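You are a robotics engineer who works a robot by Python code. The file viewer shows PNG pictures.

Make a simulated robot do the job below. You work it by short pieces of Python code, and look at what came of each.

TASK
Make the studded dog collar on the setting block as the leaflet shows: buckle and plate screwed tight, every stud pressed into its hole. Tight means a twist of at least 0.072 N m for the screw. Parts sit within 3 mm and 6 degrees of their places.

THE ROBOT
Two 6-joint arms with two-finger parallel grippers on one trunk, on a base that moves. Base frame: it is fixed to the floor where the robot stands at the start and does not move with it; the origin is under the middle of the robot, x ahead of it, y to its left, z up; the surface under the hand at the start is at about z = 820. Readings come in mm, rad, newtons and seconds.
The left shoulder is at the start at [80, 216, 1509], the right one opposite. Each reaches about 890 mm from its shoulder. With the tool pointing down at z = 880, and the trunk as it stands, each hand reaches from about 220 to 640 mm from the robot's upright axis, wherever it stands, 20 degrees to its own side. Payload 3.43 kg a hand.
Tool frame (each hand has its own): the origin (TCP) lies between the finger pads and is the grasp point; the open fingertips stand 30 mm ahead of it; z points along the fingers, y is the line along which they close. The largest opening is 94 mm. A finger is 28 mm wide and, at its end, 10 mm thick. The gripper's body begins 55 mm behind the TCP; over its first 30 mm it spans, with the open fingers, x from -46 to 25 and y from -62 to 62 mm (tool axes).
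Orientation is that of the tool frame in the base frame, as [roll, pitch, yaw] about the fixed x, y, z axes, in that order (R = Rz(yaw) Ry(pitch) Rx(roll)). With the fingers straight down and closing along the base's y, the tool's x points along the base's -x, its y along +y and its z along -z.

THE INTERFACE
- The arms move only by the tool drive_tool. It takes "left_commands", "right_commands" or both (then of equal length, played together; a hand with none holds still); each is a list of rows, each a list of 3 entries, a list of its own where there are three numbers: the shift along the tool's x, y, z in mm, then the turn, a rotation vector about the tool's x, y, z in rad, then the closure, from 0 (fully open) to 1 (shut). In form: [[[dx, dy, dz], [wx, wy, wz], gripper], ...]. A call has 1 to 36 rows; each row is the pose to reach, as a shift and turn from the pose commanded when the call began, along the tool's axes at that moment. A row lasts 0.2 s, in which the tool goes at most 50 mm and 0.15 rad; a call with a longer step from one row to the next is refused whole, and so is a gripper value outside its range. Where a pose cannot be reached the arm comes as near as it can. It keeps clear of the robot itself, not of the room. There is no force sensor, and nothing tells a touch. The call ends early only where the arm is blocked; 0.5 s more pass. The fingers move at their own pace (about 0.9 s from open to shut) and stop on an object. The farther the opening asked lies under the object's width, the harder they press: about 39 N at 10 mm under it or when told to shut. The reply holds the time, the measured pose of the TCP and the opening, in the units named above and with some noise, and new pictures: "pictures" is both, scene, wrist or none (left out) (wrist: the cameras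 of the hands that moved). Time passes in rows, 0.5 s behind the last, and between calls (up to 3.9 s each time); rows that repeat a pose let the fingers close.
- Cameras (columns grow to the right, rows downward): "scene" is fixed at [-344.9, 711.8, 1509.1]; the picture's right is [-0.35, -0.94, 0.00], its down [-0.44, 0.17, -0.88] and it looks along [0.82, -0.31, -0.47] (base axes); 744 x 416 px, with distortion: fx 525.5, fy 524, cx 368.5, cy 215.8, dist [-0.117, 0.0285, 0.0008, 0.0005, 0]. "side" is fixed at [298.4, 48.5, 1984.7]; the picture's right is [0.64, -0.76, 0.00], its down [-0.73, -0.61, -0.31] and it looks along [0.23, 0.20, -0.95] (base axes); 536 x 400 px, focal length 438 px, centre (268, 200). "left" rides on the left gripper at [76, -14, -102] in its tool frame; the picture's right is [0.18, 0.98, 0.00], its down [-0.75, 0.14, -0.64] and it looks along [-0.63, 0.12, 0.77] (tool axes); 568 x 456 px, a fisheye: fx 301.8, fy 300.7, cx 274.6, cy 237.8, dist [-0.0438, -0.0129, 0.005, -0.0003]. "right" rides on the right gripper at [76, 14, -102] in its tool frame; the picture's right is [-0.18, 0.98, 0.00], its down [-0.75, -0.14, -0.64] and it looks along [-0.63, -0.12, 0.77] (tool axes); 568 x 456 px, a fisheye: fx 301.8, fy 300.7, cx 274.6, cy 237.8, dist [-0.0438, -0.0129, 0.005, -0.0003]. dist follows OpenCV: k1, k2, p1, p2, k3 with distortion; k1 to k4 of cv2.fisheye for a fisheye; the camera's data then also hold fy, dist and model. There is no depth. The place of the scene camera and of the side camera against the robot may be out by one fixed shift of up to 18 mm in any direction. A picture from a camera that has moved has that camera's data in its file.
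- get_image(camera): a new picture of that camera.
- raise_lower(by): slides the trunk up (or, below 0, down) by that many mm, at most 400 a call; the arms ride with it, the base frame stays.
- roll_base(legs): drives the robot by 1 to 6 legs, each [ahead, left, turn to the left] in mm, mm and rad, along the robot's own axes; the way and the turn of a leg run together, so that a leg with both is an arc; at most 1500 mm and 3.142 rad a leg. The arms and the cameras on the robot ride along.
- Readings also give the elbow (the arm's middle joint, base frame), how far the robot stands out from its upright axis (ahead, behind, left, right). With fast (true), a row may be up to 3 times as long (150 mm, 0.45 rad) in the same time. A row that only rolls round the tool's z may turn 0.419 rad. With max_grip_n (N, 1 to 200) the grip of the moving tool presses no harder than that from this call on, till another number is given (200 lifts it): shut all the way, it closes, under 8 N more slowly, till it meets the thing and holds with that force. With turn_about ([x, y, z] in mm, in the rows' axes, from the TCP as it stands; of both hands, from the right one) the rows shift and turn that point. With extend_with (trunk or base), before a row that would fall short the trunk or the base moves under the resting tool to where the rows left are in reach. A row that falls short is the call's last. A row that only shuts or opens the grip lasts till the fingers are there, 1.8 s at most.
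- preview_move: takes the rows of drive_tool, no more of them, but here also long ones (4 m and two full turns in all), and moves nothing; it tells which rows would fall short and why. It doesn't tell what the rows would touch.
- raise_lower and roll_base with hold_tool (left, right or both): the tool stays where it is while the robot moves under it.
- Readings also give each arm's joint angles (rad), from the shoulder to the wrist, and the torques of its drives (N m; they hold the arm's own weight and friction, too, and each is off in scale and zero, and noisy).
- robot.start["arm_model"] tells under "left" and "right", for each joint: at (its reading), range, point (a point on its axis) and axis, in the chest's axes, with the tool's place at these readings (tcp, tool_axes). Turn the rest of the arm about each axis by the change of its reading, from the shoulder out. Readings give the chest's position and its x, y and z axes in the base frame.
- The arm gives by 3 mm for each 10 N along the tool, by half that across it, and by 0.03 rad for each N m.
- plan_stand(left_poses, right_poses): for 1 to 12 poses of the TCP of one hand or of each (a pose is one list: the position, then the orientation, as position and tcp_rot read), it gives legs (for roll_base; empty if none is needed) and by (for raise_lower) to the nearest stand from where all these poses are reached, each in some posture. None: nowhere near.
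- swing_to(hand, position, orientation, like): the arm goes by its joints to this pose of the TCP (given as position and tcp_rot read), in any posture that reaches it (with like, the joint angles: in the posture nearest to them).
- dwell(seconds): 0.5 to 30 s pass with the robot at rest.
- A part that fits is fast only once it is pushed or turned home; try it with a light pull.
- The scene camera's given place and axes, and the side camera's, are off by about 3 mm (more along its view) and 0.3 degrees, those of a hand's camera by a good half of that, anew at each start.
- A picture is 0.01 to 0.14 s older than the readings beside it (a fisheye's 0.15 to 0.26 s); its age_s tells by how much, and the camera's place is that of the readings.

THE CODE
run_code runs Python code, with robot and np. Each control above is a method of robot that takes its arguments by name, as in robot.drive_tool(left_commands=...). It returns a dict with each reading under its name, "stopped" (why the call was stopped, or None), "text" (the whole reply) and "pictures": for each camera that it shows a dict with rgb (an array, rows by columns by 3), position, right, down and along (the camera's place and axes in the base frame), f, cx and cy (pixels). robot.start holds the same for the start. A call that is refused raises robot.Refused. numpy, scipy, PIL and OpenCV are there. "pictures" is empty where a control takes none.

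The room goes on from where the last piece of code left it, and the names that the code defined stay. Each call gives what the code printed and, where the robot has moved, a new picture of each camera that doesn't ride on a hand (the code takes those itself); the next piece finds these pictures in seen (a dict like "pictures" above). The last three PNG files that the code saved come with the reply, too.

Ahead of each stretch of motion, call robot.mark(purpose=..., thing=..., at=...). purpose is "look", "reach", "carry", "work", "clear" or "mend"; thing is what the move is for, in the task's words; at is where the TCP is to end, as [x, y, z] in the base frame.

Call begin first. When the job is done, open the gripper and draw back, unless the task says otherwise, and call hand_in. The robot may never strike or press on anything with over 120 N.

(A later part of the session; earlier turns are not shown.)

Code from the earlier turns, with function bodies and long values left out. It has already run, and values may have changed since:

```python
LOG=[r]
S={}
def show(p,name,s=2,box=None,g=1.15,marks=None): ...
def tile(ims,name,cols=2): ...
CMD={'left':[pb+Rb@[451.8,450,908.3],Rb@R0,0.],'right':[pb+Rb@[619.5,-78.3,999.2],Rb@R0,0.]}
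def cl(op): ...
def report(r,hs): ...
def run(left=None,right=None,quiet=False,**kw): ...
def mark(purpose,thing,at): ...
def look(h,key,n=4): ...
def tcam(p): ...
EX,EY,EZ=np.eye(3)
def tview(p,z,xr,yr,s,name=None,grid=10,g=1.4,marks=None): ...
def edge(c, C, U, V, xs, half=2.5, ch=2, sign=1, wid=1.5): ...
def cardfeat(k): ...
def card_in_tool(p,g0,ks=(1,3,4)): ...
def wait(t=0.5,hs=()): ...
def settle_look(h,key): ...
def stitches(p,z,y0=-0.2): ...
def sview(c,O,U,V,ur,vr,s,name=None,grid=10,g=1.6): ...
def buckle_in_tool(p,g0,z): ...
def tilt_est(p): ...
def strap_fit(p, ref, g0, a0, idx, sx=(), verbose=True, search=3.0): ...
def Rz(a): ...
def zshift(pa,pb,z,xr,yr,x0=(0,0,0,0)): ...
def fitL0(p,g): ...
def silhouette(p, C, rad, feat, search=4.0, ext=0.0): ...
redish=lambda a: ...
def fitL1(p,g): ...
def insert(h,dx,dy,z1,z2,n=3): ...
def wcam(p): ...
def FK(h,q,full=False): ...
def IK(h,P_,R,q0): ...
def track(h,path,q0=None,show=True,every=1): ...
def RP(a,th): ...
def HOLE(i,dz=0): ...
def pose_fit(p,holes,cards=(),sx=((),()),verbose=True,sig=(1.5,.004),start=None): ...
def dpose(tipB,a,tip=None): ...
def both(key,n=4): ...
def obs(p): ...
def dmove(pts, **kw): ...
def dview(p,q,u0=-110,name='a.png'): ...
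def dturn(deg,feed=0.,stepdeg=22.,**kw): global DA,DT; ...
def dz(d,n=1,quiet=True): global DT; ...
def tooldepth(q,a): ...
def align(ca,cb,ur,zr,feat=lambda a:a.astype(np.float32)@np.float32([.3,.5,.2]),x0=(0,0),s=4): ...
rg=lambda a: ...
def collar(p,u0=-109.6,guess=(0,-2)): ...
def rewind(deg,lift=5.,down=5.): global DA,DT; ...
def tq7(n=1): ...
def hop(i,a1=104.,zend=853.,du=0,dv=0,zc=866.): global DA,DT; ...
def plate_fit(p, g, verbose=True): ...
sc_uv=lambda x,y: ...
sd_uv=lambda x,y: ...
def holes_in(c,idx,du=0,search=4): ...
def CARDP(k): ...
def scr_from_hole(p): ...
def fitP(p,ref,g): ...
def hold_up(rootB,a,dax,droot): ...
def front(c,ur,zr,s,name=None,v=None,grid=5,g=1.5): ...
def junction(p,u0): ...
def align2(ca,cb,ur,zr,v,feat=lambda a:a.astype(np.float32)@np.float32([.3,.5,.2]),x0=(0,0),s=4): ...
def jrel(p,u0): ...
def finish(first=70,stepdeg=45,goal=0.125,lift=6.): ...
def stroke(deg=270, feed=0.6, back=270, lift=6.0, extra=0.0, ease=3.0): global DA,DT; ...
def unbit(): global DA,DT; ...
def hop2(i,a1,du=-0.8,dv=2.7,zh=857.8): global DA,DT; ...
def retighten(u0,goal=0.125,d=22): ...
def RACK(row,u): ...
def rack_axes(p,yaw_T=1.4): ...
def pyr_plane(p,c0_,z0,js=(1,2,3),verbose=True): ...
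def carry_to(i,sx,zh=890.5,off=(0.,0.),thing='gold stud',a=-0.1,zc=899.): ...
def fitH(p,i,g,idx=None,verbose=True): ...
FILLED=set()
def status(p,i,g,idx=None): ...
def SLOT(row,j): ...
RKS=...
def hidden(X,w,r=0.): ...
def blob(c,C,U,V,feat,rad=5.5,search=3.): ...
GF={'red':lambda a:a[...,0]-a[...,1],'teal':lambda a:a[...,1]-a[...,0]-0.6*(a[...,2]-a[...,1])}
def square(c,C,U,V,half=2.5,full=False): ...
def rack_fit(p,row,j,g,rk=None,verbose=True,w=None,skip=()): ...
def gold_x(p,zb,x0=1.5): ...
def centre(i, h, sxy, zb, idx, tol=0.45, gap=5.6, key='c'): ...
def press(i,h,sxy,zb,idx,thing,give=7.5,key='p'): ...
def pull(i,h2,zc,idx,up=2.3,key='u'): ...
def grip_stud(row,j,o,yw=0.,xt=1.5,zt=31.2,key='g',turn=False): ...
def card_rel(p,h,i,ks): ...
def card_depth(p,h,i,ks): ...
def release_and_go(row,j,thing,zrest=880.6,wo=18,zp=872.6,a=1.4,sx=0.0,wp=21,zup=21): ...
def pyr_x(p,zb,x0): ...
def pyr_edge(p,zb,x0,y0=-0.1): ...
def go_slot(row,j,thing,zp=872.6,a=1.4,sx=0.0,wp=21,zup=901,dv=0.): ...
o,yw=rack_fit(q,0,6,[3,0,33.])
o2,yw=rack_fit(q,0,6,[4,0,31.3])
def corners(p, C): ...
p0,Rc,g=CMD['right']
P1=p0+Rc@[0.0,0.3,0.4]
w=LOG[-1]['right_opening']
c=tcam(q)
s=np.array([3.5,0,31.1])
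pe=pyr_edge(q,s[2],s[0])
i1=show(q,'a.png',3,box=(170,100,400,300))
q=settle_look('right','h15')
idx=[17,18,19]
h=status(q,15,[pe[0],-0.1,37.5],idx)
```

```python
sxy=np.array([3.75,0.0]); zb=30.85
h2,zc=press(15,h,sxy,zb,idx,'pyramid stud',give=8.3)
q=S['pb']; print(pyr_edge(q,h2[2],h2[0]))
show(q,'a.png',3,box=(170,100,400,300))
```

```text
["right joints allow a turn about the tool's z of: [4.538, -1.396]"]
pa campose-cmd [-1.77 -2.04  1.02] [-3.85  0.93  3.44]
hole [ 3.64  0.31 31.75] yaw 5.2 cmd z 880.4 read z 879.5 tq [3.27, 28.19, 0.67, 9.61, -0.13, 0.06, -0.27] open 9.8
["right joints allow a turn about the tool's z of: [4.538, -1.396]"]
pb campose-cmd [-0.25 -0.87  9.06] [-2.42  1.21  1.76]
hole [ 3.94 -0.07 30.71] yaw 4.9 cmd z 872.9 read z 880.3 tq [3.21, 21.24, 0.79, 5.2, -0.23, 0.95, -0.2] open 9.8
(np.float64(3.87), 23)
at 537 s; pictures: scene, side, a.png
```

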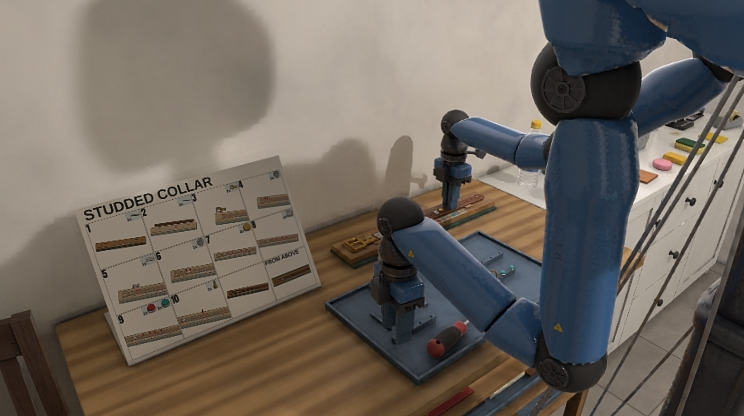

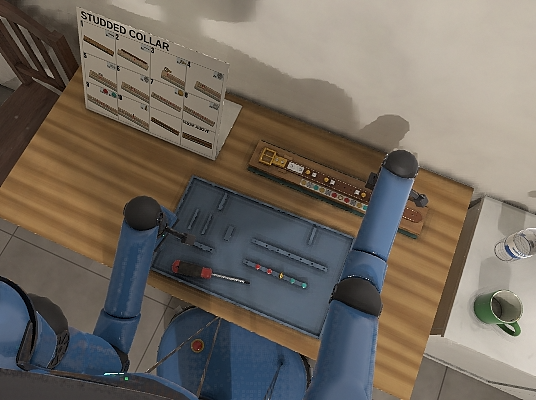

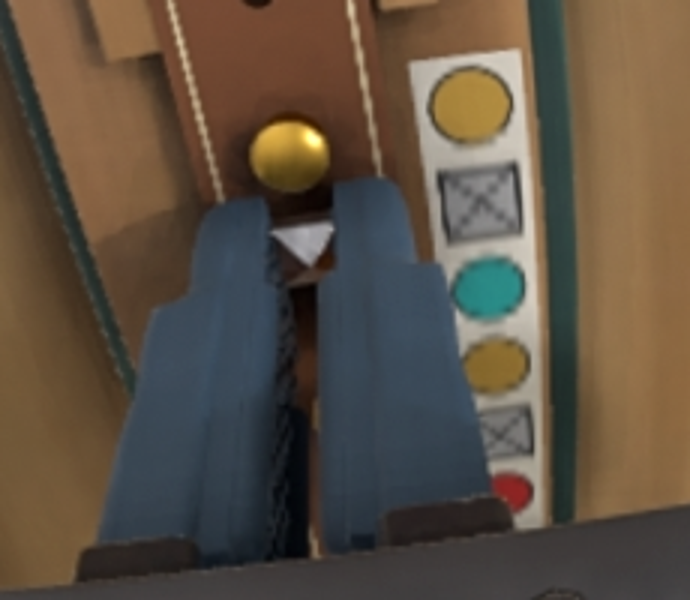

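```python
p0,Rc,g=CMD['right']
run(right=[[p0+Rc@[0,0,1.8],Rc,g]],quiet=True)
q=look('right','pc',2); h2=status(q,15,h2,idx); print(pyr_edge(q,h2[2],h2[0]))
FILLED.add(15)
def release(thing,zrest=880.2,wo=18):
    p0,Rc,g=CMD['right']; P1=np.r_[p0[:2],zrest]
    mark('clear',thing,P1+[0,0,20])
    rows=[[P1,Rc,cl(wo)]]
    if abs(p0[2]-zrest)>.3: rows=[[(p0+P1)/2,Rc,g],[P1,Rc,g]]+rows
    run(right=rows,quiet=True)
    return look('right','rel')
pa=release('pyramid stud',880.2,19)
h=status(pa,15,h2,idx); print(pyr_edge(pa,h[2],h[0],h[1]),corners(pa,h-[0,0,4]),square(tcam(pa),h-[0,0,4],EX,EY,2.0))
go_slot(1,1,'red gem stud',sx=-2.8,dv=2.0)
q=settle_look('right','r11'); o,yw=rack_fit(q,1,1,[-2.8,0,33.])
tile([show(pa,'a.png',3,box=(170,100,400,300)),show(q,'a.png',1.5),tview(q,o[2]-4,(-20,40),(-20,20),12)],'a.png')
```

```text
["right joints allow a turn about the tool's z of: [4.538, -1.396]"]
pc campose-cmd [-0.23 -0.86 10.66] [-1.94 -0.18  1.43]
hole [ 3.89 -0.09 30.46] yaw 4.7 cmd z 871.1 read z 880.2 tq [3.1, 19.63, 1.24, 4.52, -0.1, 1.3, -0.29] open 9.8
(np.float64(3.99), -11)
["right joints allow a turn about the tool's z of: [4.538, -1.396]"]
rel campose-cmd [-0.66 -0.45  0.91] [-5.89 -2.7   1.64]
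hole [ 3.31  0.88 30.07] yaw 5.2 cmd z 880.2 read z 880.3 tq [3.19, 28.17, 1.18, 10.14, -0.14, -0.05, -0.29] open 18.5
(np.float64(3.44), 6) (np.float64(0.7465635444773335), np.float64(10.960719331752273)) [ 3.39  1.19 26.07]
preview 14 rows: every row is in reach
right t 541.5 cmd [-43.08 467.83 872.6 ] err [-0.96 -0.78  0.5 ] mrad [-0.62  0.99 -1.11] open 20.1 q [-0.677, 0.024, 0.0, 1.869, 0.0, -1.895, -0.92] tq [2.53, 14.24, 0.9, 10.06, -0.06, -0.07, -0.28] chest 1373.4 
["right joints allow a turn about the tool's z of: [3.84, -2.094]"]
r11 campose-cmd [-0.8  -2.58  1.82] [-1.19  1.78  0.05]
rackfit [-1.4  -1.09 33.49] yaw 0.1 tilt [ 1.4 -1.1] [((0, 0), [0.0, 0.0]), ((0, 1), [0.1, 0.0]), ((0, 2), [0.1, 0.1]), ((0, 3), [-0.0, -0.1]), ((0, 4), [-0.0, -0.1]), ((1, 0), [-0.0, -0.0]), ((1, 1), [-1.0, 0.2]), ((1, 2), [-1.1, -0.0])]
at 542 s; pictures: scene, side, a.png
```

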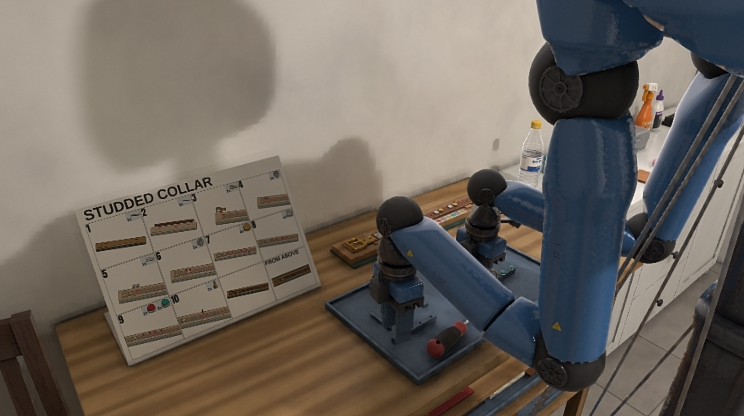

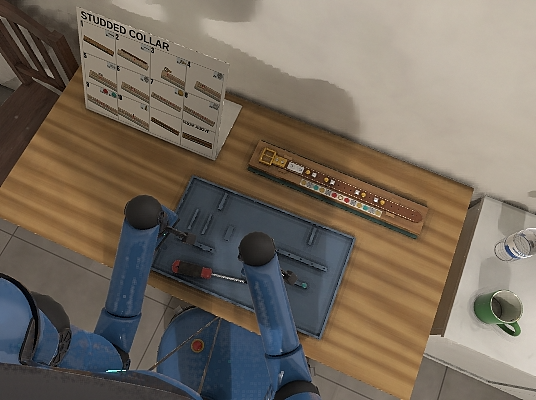

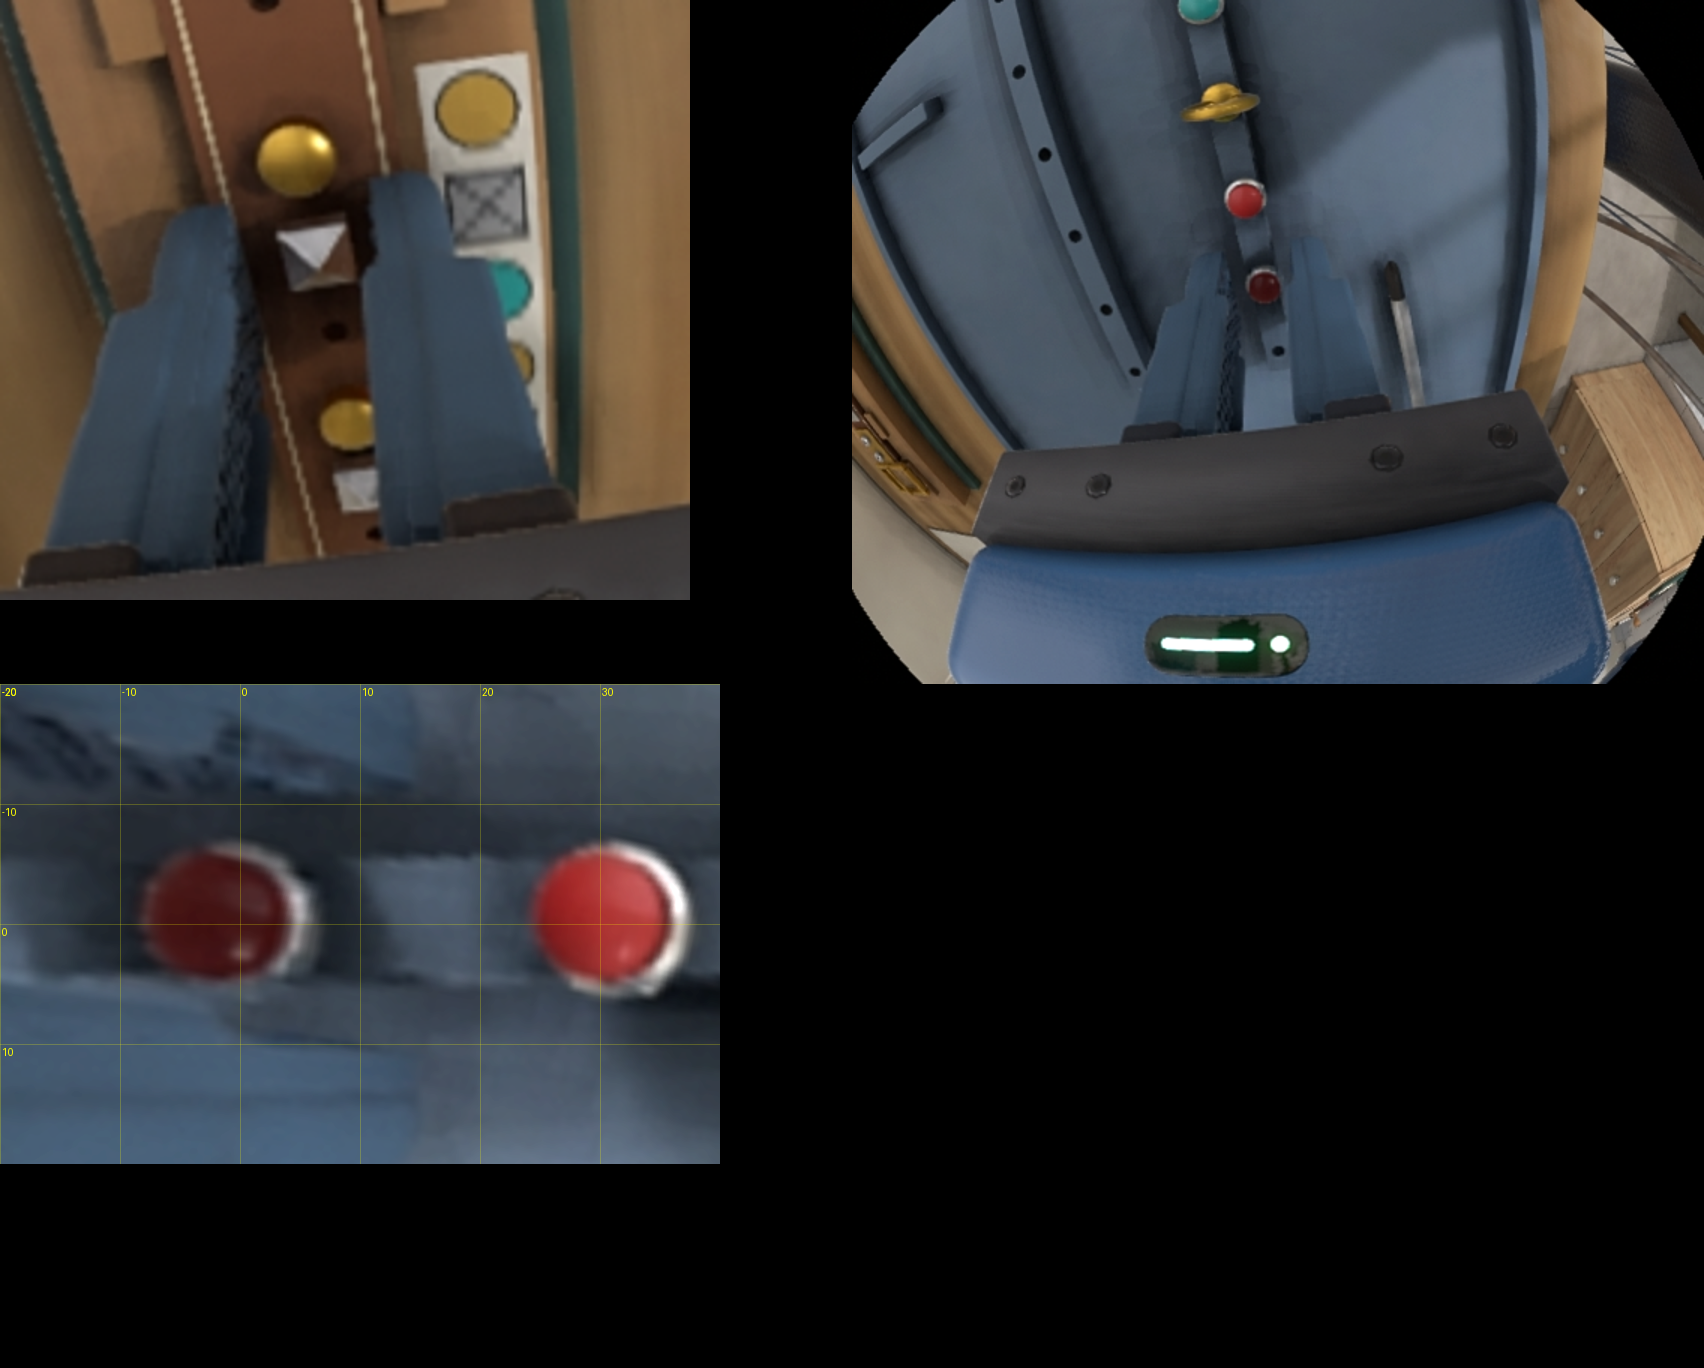

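```python
p0,Rc,g=CMD['right']; P1=p0+Rc@[1.3,0.0,o[2]-31.1]
run(right=[[P1,Rc,cl(17)],[P1,Rc,cl(17)]],quiet=True)
q=look('right','r11b',3); o2,yw=rack_fit(q,1,1,[-2.8,0,31.3]); c=tcam(q)
print([blob(c,np.array([o2[0]+32*j,0,o2[2]-4.9]),EX,EY,GF['red']) for j in(0,1)])
tile([show(q,'a.png',3,box=(170,100,400,300)),tview(q,o2[2]-4,(-20,40),(-20,20),12)],'a.png')
```

```text
["right joints allow a turn about the tool's z of: [3.84, -2.094]"]
r11b campose-cmd [-0.7  -1.52  1.4 ] [0.26 0.13 0.61]
rackfit [-2.97 -1.31 31.31] yaw 0.4 tilt [ 3.  -1.8] [((0, 0), [-0.0, 0.1]), ((0, 1), [-0.0, -0.0]), ((0, 2), [0.0, -0.0]), ((0, 3), [-0.0, -0.0]), ((0, 4), [0.0, -0.0]), ((1, 0), [0.3, -0.1]), ((1, 1), [-1.5, 0.4]), ((1, 2), [-1.3, 0.1])]
[array([-2.9 , -0.52, 26.41]), array([28.93, -0.71, 26.41])]
at 543 s; pictures: scene, side, a.png
```

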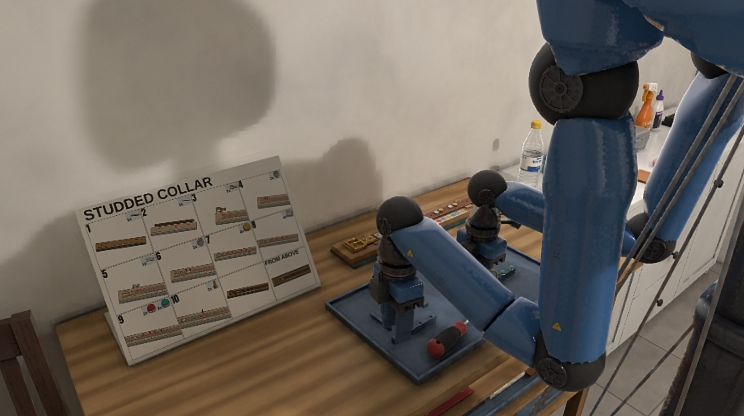

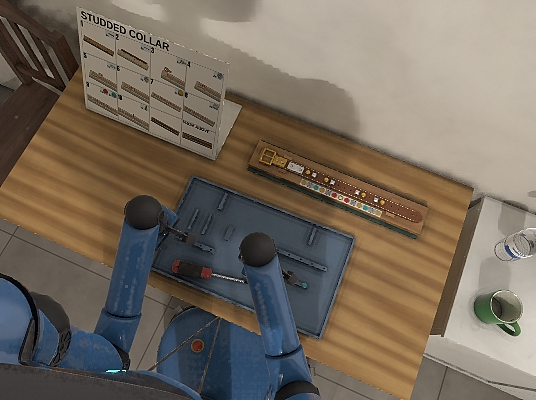

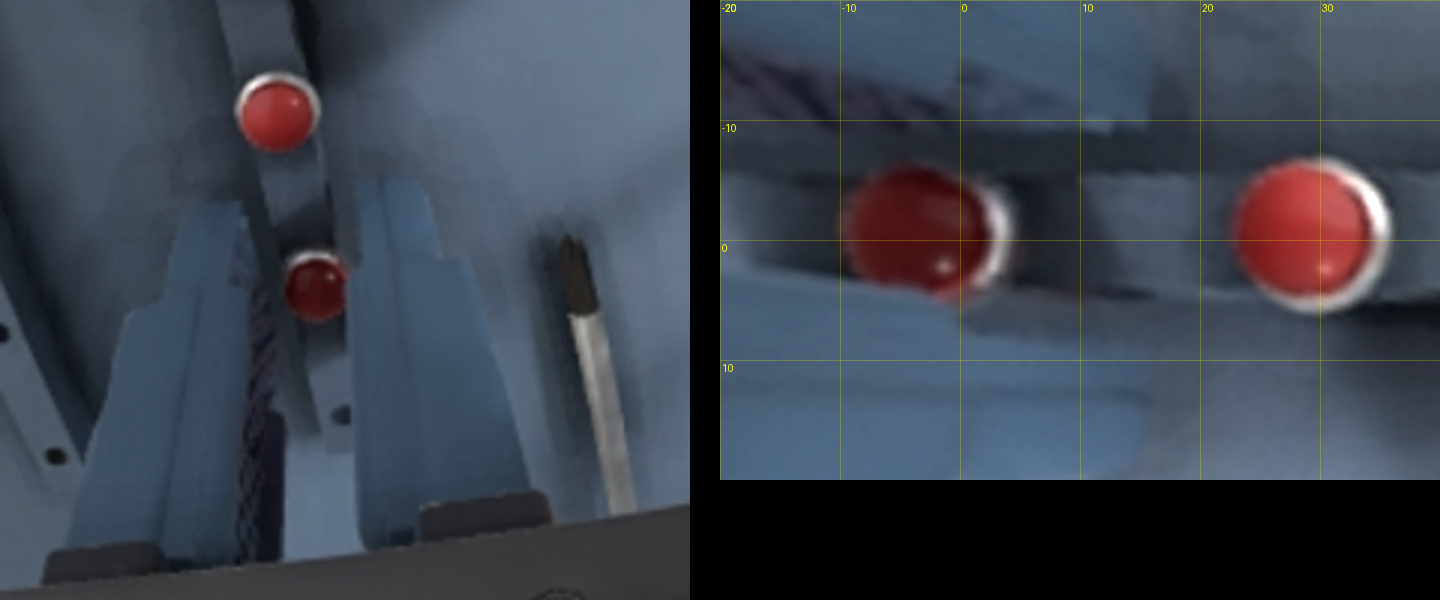

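```python
p0,Rc,g=CMD['right']; P1=p0+Rc@[0.0,-0.5,0.2]
run(right=[[P1,Rc,g],[P1,Rc,1.0]],quiet=True)
q=settle_look('right','g11'); w=LOG[-1]['right_opening']; c=tcam(q)
s,yw=rack_fit(q,1,1,[-2.9,0,31.1],skip=[(1,1)]); print(w,blob(c,np.array([s[0]+32,0,s[2]-4.9]),EX,EY,GF['red']))
i1=show(q,'a.png',3,box=(170,100,400,300)); i2=tview(q,s[2]-4,(-20,40),(-20,20),12)
assert 9<w<12 and 30<s[2]<32.3
RKS[(1,1)]=None
carry_to(9,s[0],zh=887.5,off=(0.4,1.2),thing='red gem stud',zc=900)
q=settle_look('right','h9'); idx=[10,11,14]
h=status(q,9,[s[0],-0.1,37.5],idx); print(card_depth(q,h,9,[-1,1,3]))
tile([i1,show(q,'a.png',1.5),i2,tview(q,s[2]-4,(-20,40),(-20,20),12)],'a.png')
```

```text
["right joints allow a turn about the tool's z of: [3.84, -2.094]"]
g11 campose-cmd [-1.37 -2.03  1.4 ] [0.2  2.74 0.94]
rackfit [-3.38 -0.02 31.03] yaw 0.7 tilt [ 1.6 -2.2] [((0, 0), [0.0, 0.1]), ((0, 1), [0.0, -0.0]), ((0, 2), [0.0, -0.0]), ((0, 3), [0.0, -0.0]), ((0, 4), [-0.0, -0.0]), ((1, 2), [-1.3, 0.3])]
11.3 [28.6   0.6  26.13]
preview 13 rows: every row is in reach
right t 547.1 cmd [ 71.58 757.6  887.5 ] err [-1.47 -2.29  0.4 ] mrad [-2.6  -4.99 -0.93] open 11.3 q [-0.194, 0.707, 0.0, 0.887, -0.003, -1.597, -1.377] tq [2.57, 29.08, 1.1, 9.67, -0.07, -0.18, -0.27] chest 1373.4 
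["right joints allow a turn about the tool's z of: [4.363, -1.571]"]
h9 campose-cmd [-1.46 -0.75  1.03] [-1.59 -4.58  1.43]
hole [-3.55 -0.45 36.8 ] yaw 3.4 cmd z 887.5 read z 887.7 tq [3.36, 29.43, 0.9, 9.9, -0.07, -0.11, -0.32] open 11.3
(array([-3.22,  0.29, 42.01]), np.float64(2.0), np.float64(0.08))
at 548 s; pictures: scene, side, a.png
```

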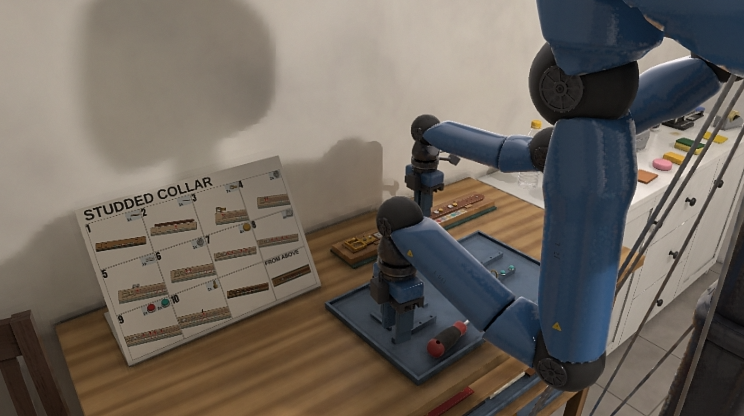

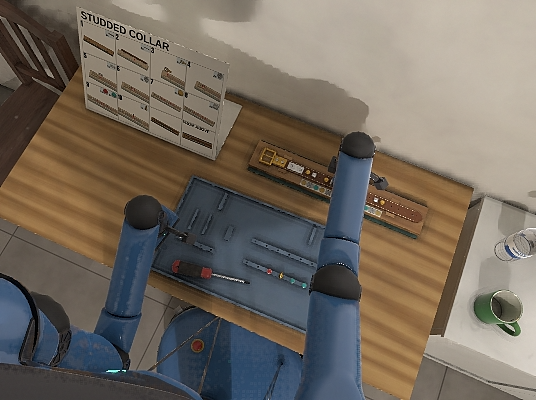

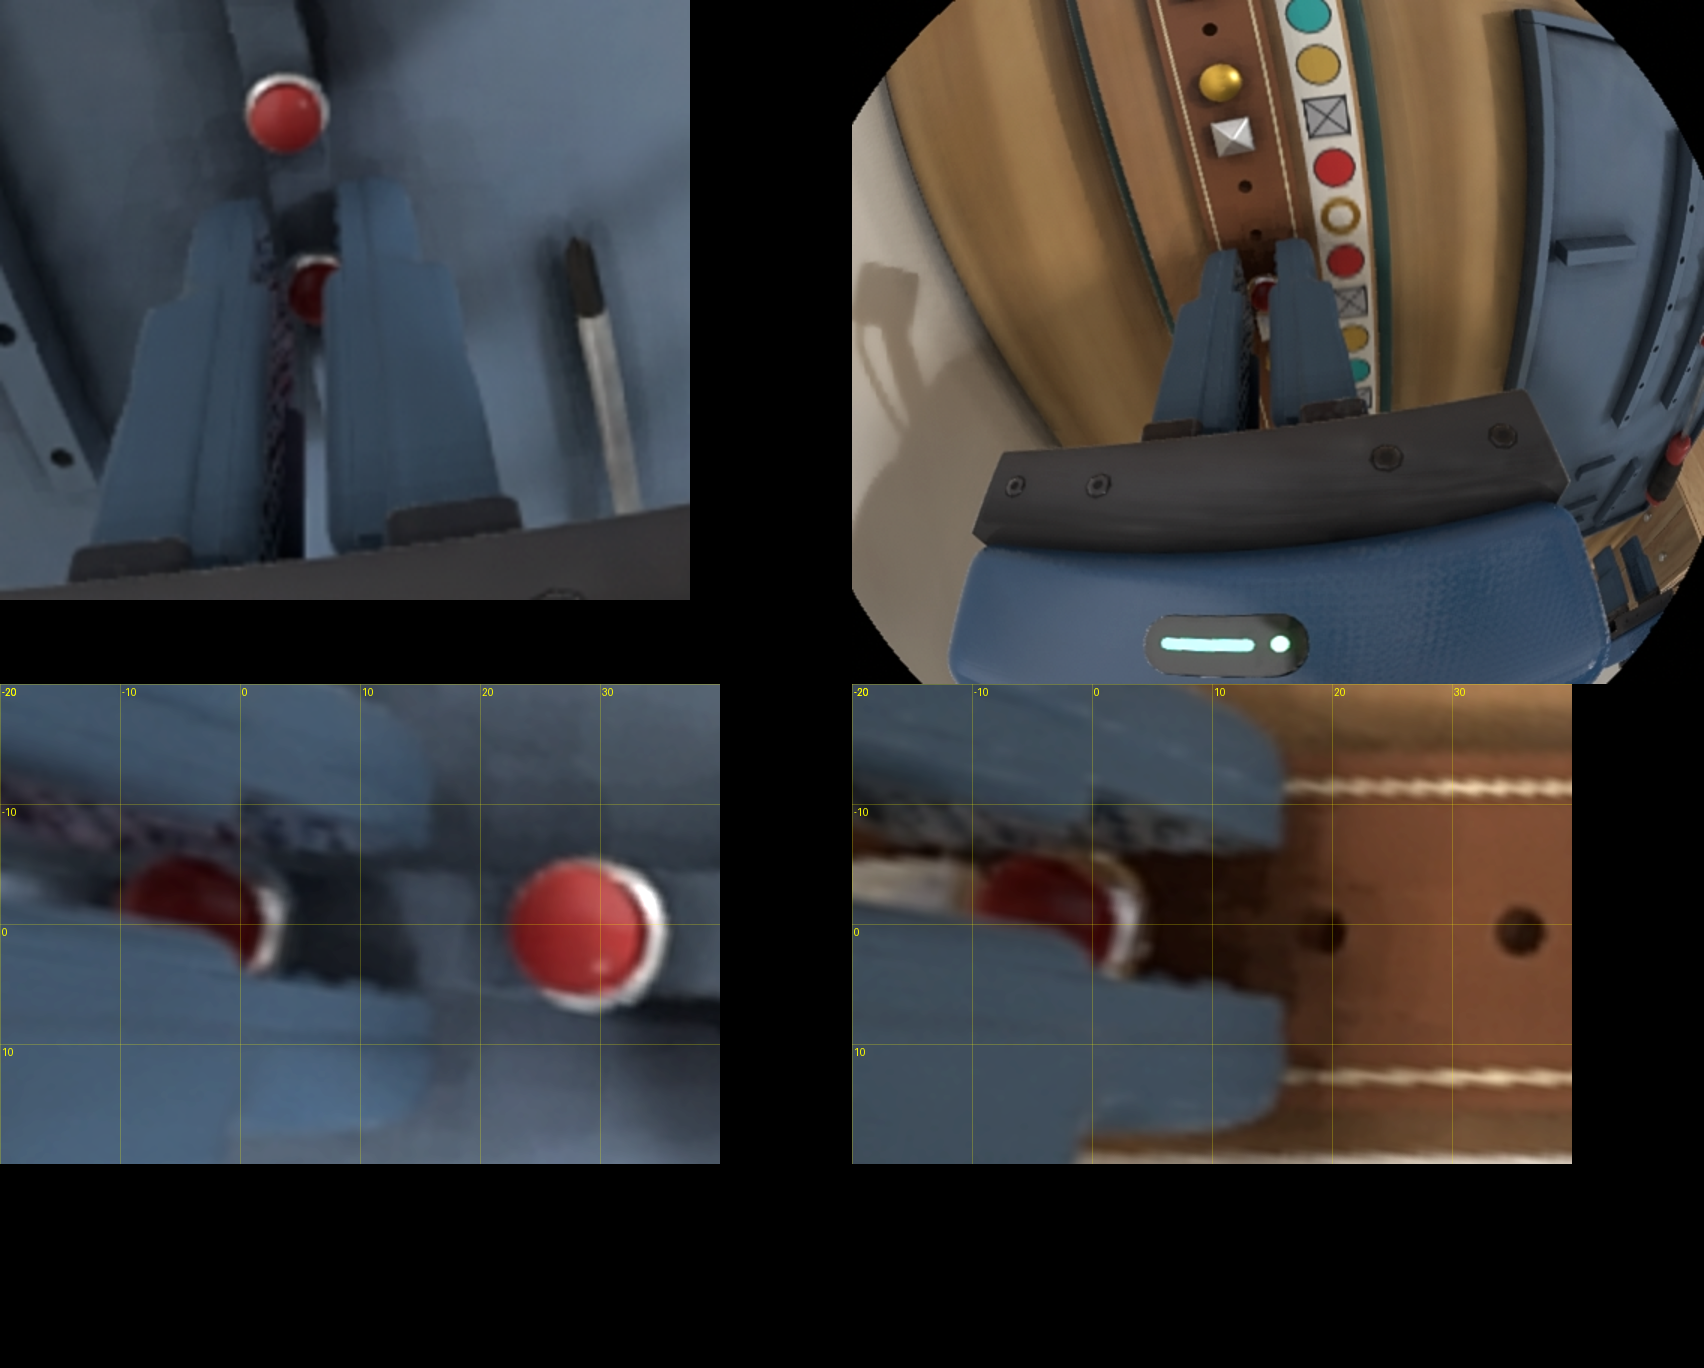

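```python
sxy=np.array([-3.35,-0.05]); zb=s[2]-0.25
h2,zc=press(9,h,sxy,zb,idx,'red gem stud',give=9.0)
q=S['pb']; print(card_depth(q,h2,9,[-1,1,3]))
tile([show(q,'a.png',3,box=(170,100,400,300)),tview(q,s[2]-4,(-20,40),(-20,20),12)],'a.png')
```

```text
["right joints allow a turn about the tool's z of: [4.363, -1.571]"]
pa campose-cmd [-1.47 -0.71  1.29] [-3.3  -3.72  0.66]
hole [-3.52  0.18 30.66] yaw 3.7 cmd z 880.7 read z 880.1 tq [2.85, 30.29, 0.79, 9.19, -0.05, 0.05, -0.18] open 11.3
["right joints allow a turn about the tool's z of: [4.363, -1.571]"]
pb campose-cmd [-0.28 -0.88  8.66] [-0.32 -3.33  1.96]
hole [-3.51 -0.1  30.17] yaw 3.3 cmd z 872.5 read z 879.6 tq [2.29, 20.57, 0.65, 4.67, 0.17, 1.02, -0.32] open 11.3
(array([-3.17,  0.59, 35.48]), np.float64(2.3), np.float64(0.12))
at 549 s; pictures: scene, side, a.png
```

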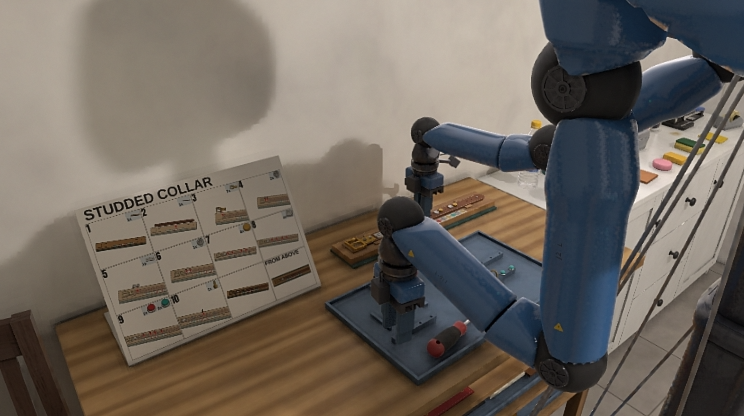

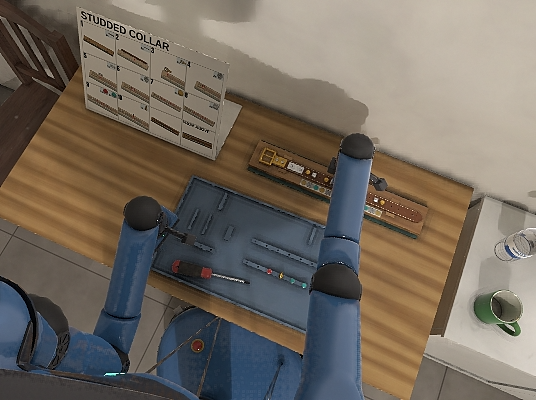

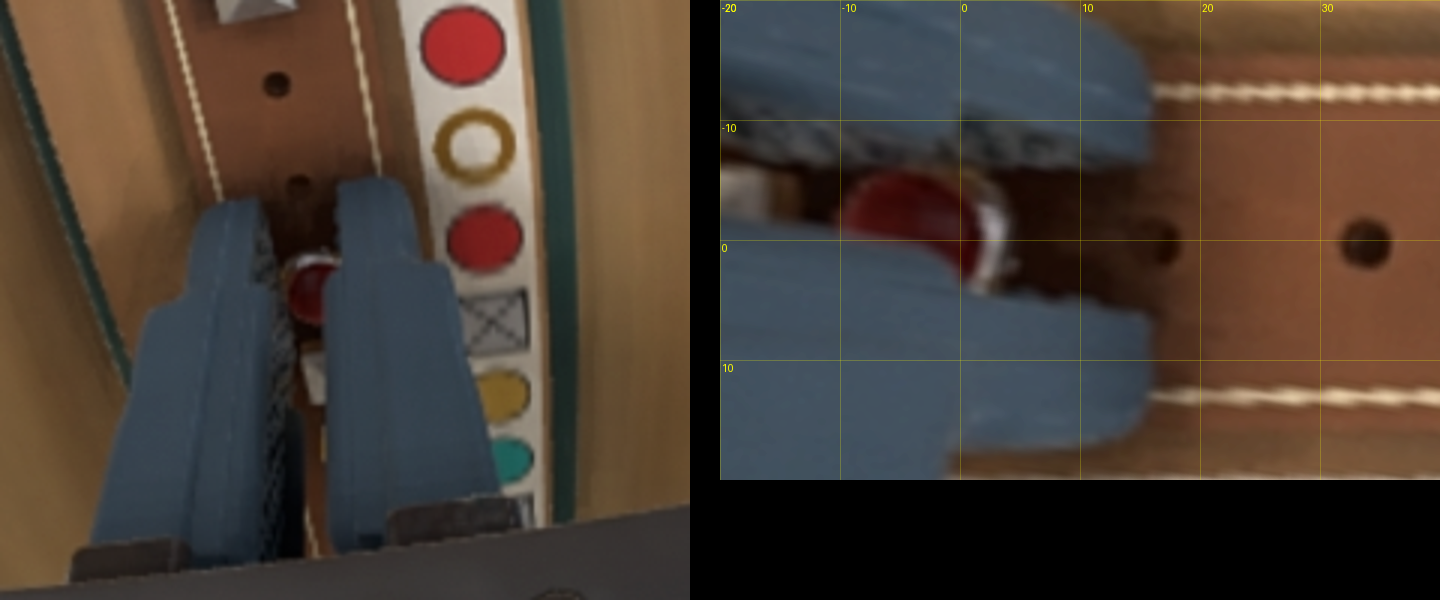

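```python
FILLED.add(9)
pa=release('red gem stud',880.2,20)
h=status(pa,9,h2,idx); print(blob(tcam(pa),h-[0,0,4.9],EX,EY,GF['red']))
go_slot(1,2,'red gem stud',sx=2.6,dv=2.5)
q=settle_look('right','r12'); o,yw=rack_fit(q,1,2,[3.3,0,33.]); c=tcam(q)
print(blob(c,o-[0,0,4.9],EX,EY,GF['red']))
tile([show(pa,'a.png',3,box=(170,100,400,300)),show(q,'a.png',1.5),tview(q,o[2]-4,(-20,50),(-20,20),12)],'a.png')
```

```text
["right joints allow a turn about the tool's z of: [4.363, -1.571]"]
rel campose-cmd [-1.74 -0.11  0.97] [-2.72 -2.52  0.96]
hole [-3.59  0.01 30.2 ] yaw 3.7 cmd z 880.2 read z 879.6 tq [2.95, 28.88, 0.7, 9.77, -0.15, -0.08, -0.23] open 20.3
[-3.42  0.21 25.3 ]
preview 13 rows: every row is in reach
right t 553.5 cmd [-16.49 469.12 872.6 ] err [ 0.34  0.43 -0.2 ] mrad [-4.57 -1.11  0.89] open 20.3 q [-0.609, -0.009, 0.0, 1.906, 0.002, -1.902, -0.988] tq [2.78, 13.62, 0.99, 10.16, -0.02, -0.14, -0.3] chest 1372.8 
["right joints allow a turn about the tool's z of: [3.84, -1.92]"]
r12 campose-cmd [-0.29 -0.24  0.65] [-5.35 -1.2   0.34]
rackfit [ 3.27  1.33 32.54] yaw -0.8 tilt [ 1.9 -0.9] [((0, 1), [0.1, 0.1]), ((0, 2), [0.1, 0.1]), ((0, 3), [0.1, -0.0]), ((0, 4), [0.0, -0.1]), ((0, 5), [-0.0, -0.1]), ((1, 1), [-0.1, -0.0]), ((1, 2), [-1.4, 0.1]), ((1, 4), [-1.3, 0.3])]
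[ 3.17  2.03 27.64]
at 554 s; pictures: scene, side, a.png
```

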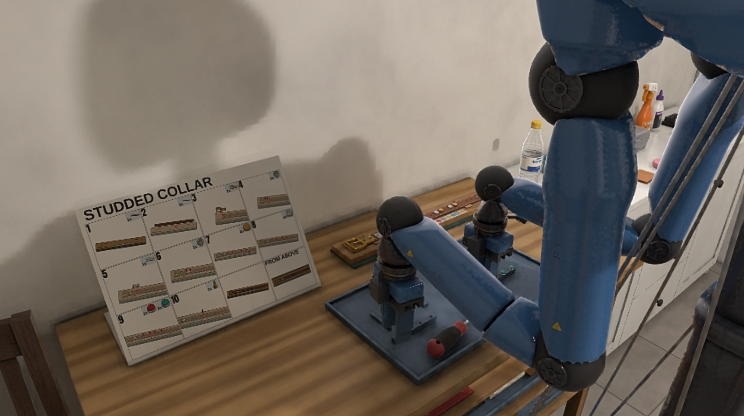

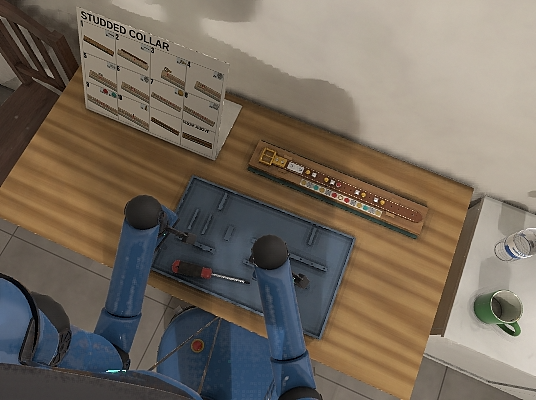

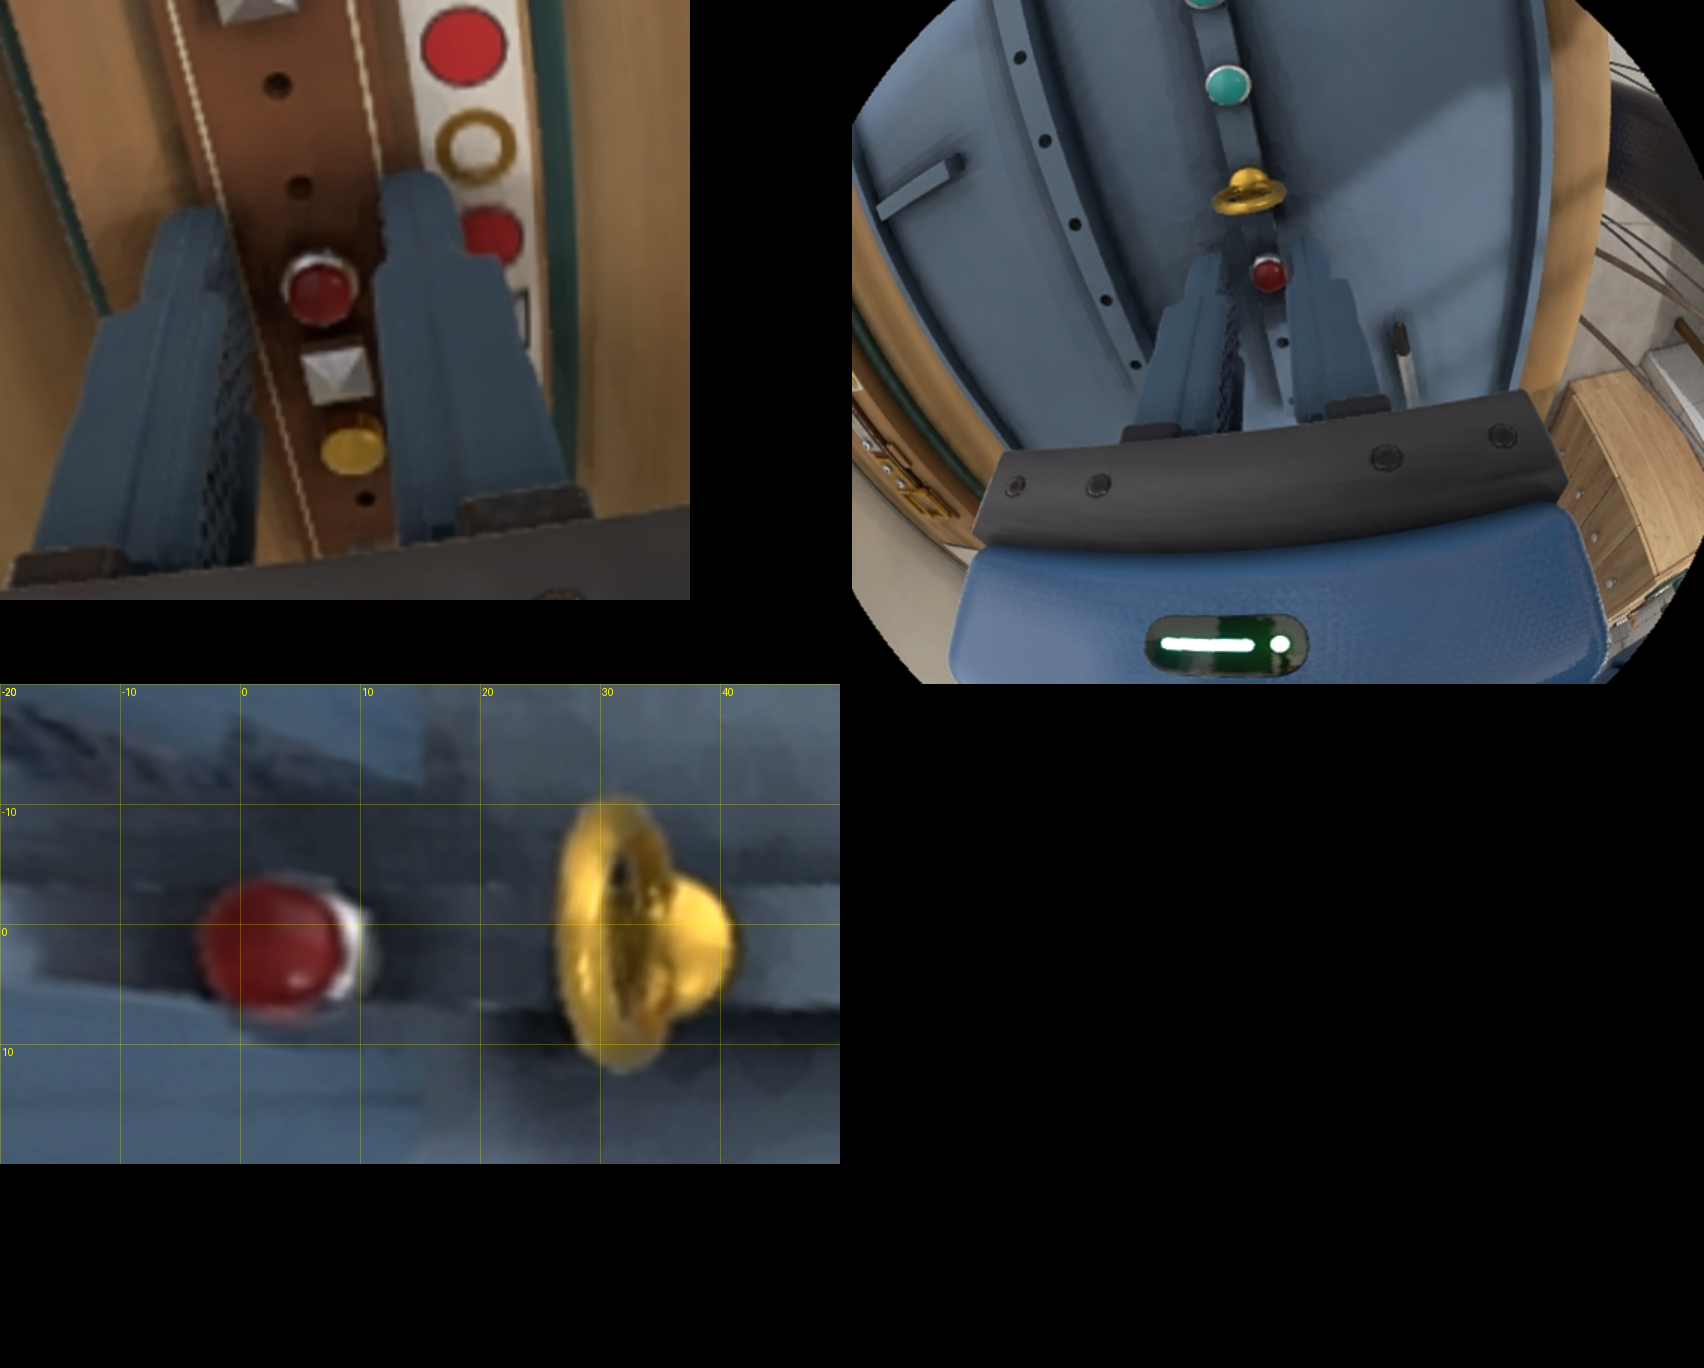

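```python
def gem_grip(row,j,col,o,xt,zt=31.25,thing='',mg=None,tol=0.55):
    gy=blob(tcam(S['last']),o-[0,0,4.9],EX,EY,GF[col])
    p0,Rc,g=CMD['right']; P1=p0+Rc@[o[0]-xt,gy[1]-0.15,o[2]-zt]
    run(right=[[P1,Rc,cl(18.5)],[P1,Rc,cl(18.5)]],quiet=True)
    q=look('right','gb',3); o2,yw=rack_fit(q,row,j,[xt,-0.5,zt],verbose=False); b=blob(tcam(q),o2-[0,0,4.9],EX,EY,GF[col]); print('before closing',o2.round(2),b)
    dy=(b[1] if b is not None else o2[1]+0.65)-0.15; dz=o2[2]-zt; rows=[]
    if abs(dy)>tol or abs(dz)>0.6:
        P1=P1+Rc@[0,0.6*dy,0.7*dz]; rows=[[P1,Rc,cl(18.5)]]
    kw={} if mg is None else dict(max_grip_n=mg)
    run(right=rows+[[P1,Rc,1.0]],quiet=True,**kw)
    q=settle_look('right','g'); w=LOG[-1]['right_opening']
    s,yw=rack_fit(q,row,j,[xt,-0.5,zt],skip=[(row,j)]); print('opening',w)
    assert 10<w<13.2 and 30<s[2]<32.3
    RKS[(row,j)]=None
    return s
S['last']=q
s=gem_grip(1,2,'red',o,3.3); q=S['g']
i1=show(q,'a.png',3,box=(170,100,400,300)); i2=tview(q,s[2]-4,(-20,40),(-20,20),12)
carry_to(11,s[0],zh=887.5,off=(0.4,1.3),thing='red gem stud',zc=903)
q=settle_look('right','h11'); idx=[14,17]
h=status(q,11,[s[0],-0.1,37.5],idx); print(card_depth(q,h,11,[1,3,4,6]))
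tile([i1,show(q,'a.png',1.5),i2,tview(q,s[2]-4,(-20,40),(-20,20),12)],'a.png')
```

```text
["right joints allow a turn about the tool's z of: [3.84, -1.92]"]
gb campose-cmd [-1.21 -1.36  0.4 ] [-5.22 -0.32 -0.58]
before closing [ 4.22 -0.42 31.15] [ 4.21  0.13 26.25]
["right joints allow a turn about the tool's z of: [3.84, -1.92]"]
g campose-cmd [-0.73 -0.8   2.25] [-2.79  1.23  0.95]
rackfit [ 3.91 -0.46 33.08] yaw -0.1 tilt [ 1.4 -1.1] [((0, 1), [0.0, 0.1]), ((0, 2), [0.0, -0.0]), ((0, 3), [-0.0, 0.0]), ((0, 4), [0.0, -0.0]), ((0, 5), [0.0, -0.1]), ((1, 4), [-1.6, 0.3])]
opening 9.5
Traceback (most recent call last):
  File "code199", line 18, in <module>
    s=gem_grip(1,2,'red',o,3.3); q=S['g']
  File "code199", line 14, in gem_grip
    assert 10<w<13.2 and 30<s[2]<32.3
           ^^^^^^^^^^^^^^^^^^^^^^^^^^
AssertionError
at 556 s; pictures: scene, side
```

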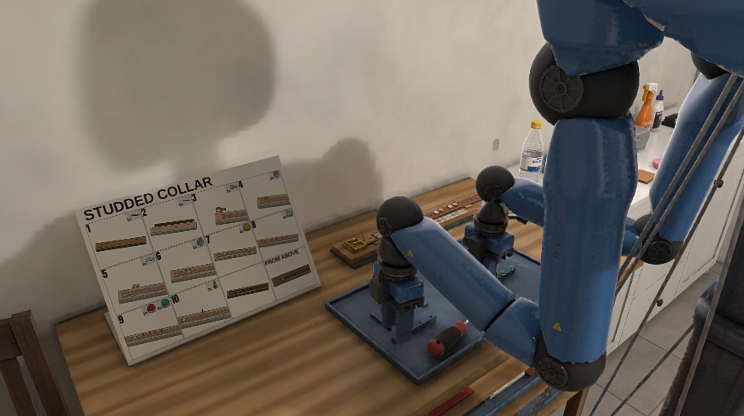

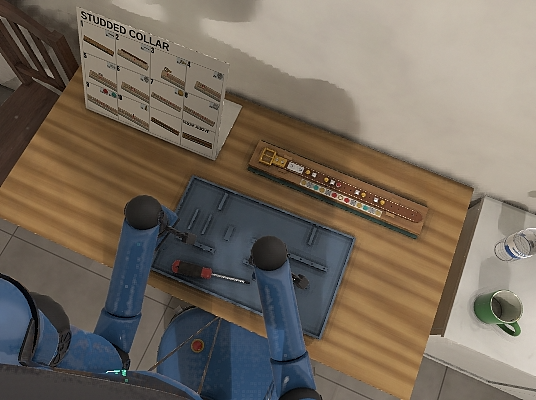

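```python
q=S['g']
tile([show(q,'a.png',3,box=(170,100,400,300)),show(S['gb'],'a.png',3,box=(170,100,400,300)),tview(q,33.08-4,(-20,40),(-20,20),12),tview(S['gb'],31.15-4,(-20,40),(-20,20),12)],'a.png')
for r in LOG[-3:]: print(r['right_position'],r['right_opening'],r['right_joint torques'])
```

```text
[442.5, 150.4, 870.0] 18.2 [3.45, 12.96, 0.89, 10.04, -0.14, -0.1, -0.27]
[442.9, 151.5, 873.4] 9.5 [2.88, 11.71, 1.31, 8.13, -0.06, -0.24, -0.31]
[442.9, 151.6, 873.4] 9.5 [3.31, 12.02, 0.84, 7.93, 0.07, -0.04, -0.28]
at 556 s; pictures: a.png
```

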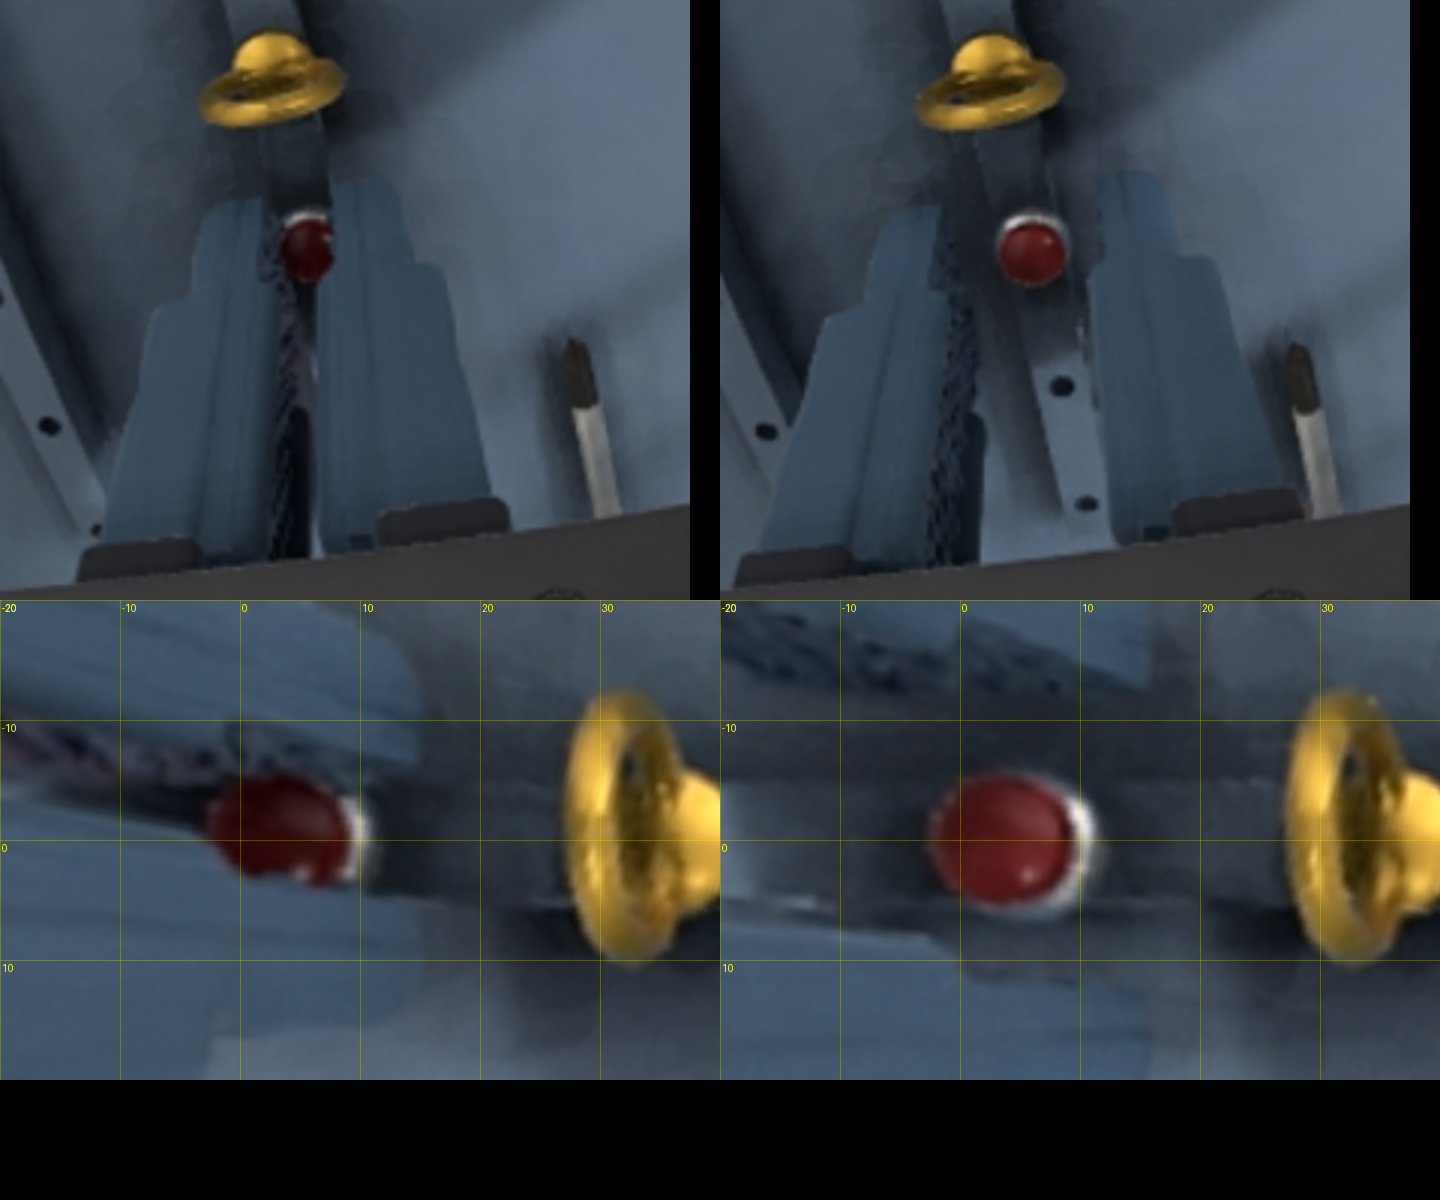

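```python
p0,Rc,g=CMD['right']; P1=p0+Rc@[0.3,0,0.7]
mark('mend','red gem stud',P1)
run(right=[[p0,Rc,cl(17.5)],[P1,Rc,cl(17.5)]],quiet=True)
q=look('right','gb',3); o2,yw=rack_fit(q,1,2,[3.9,-0.5,31.],verbose=False); b=blob(tcam(q),o2-[0,0,4.9],EX,EY,GF['red']); print('before closing',o2.round(2),b)
```

```text
["right joints allow a turn about the tool's z of: [3.84, -1.92]"]
gb campose-cmd [ 0.08 -1.45  2.1 ] [-3.87  1.99  0.54]
before closing [ 3.23 -0.88 31.49] [ 3.13 -0.17 26.59]
at 557 s; pictures: scene, side
```

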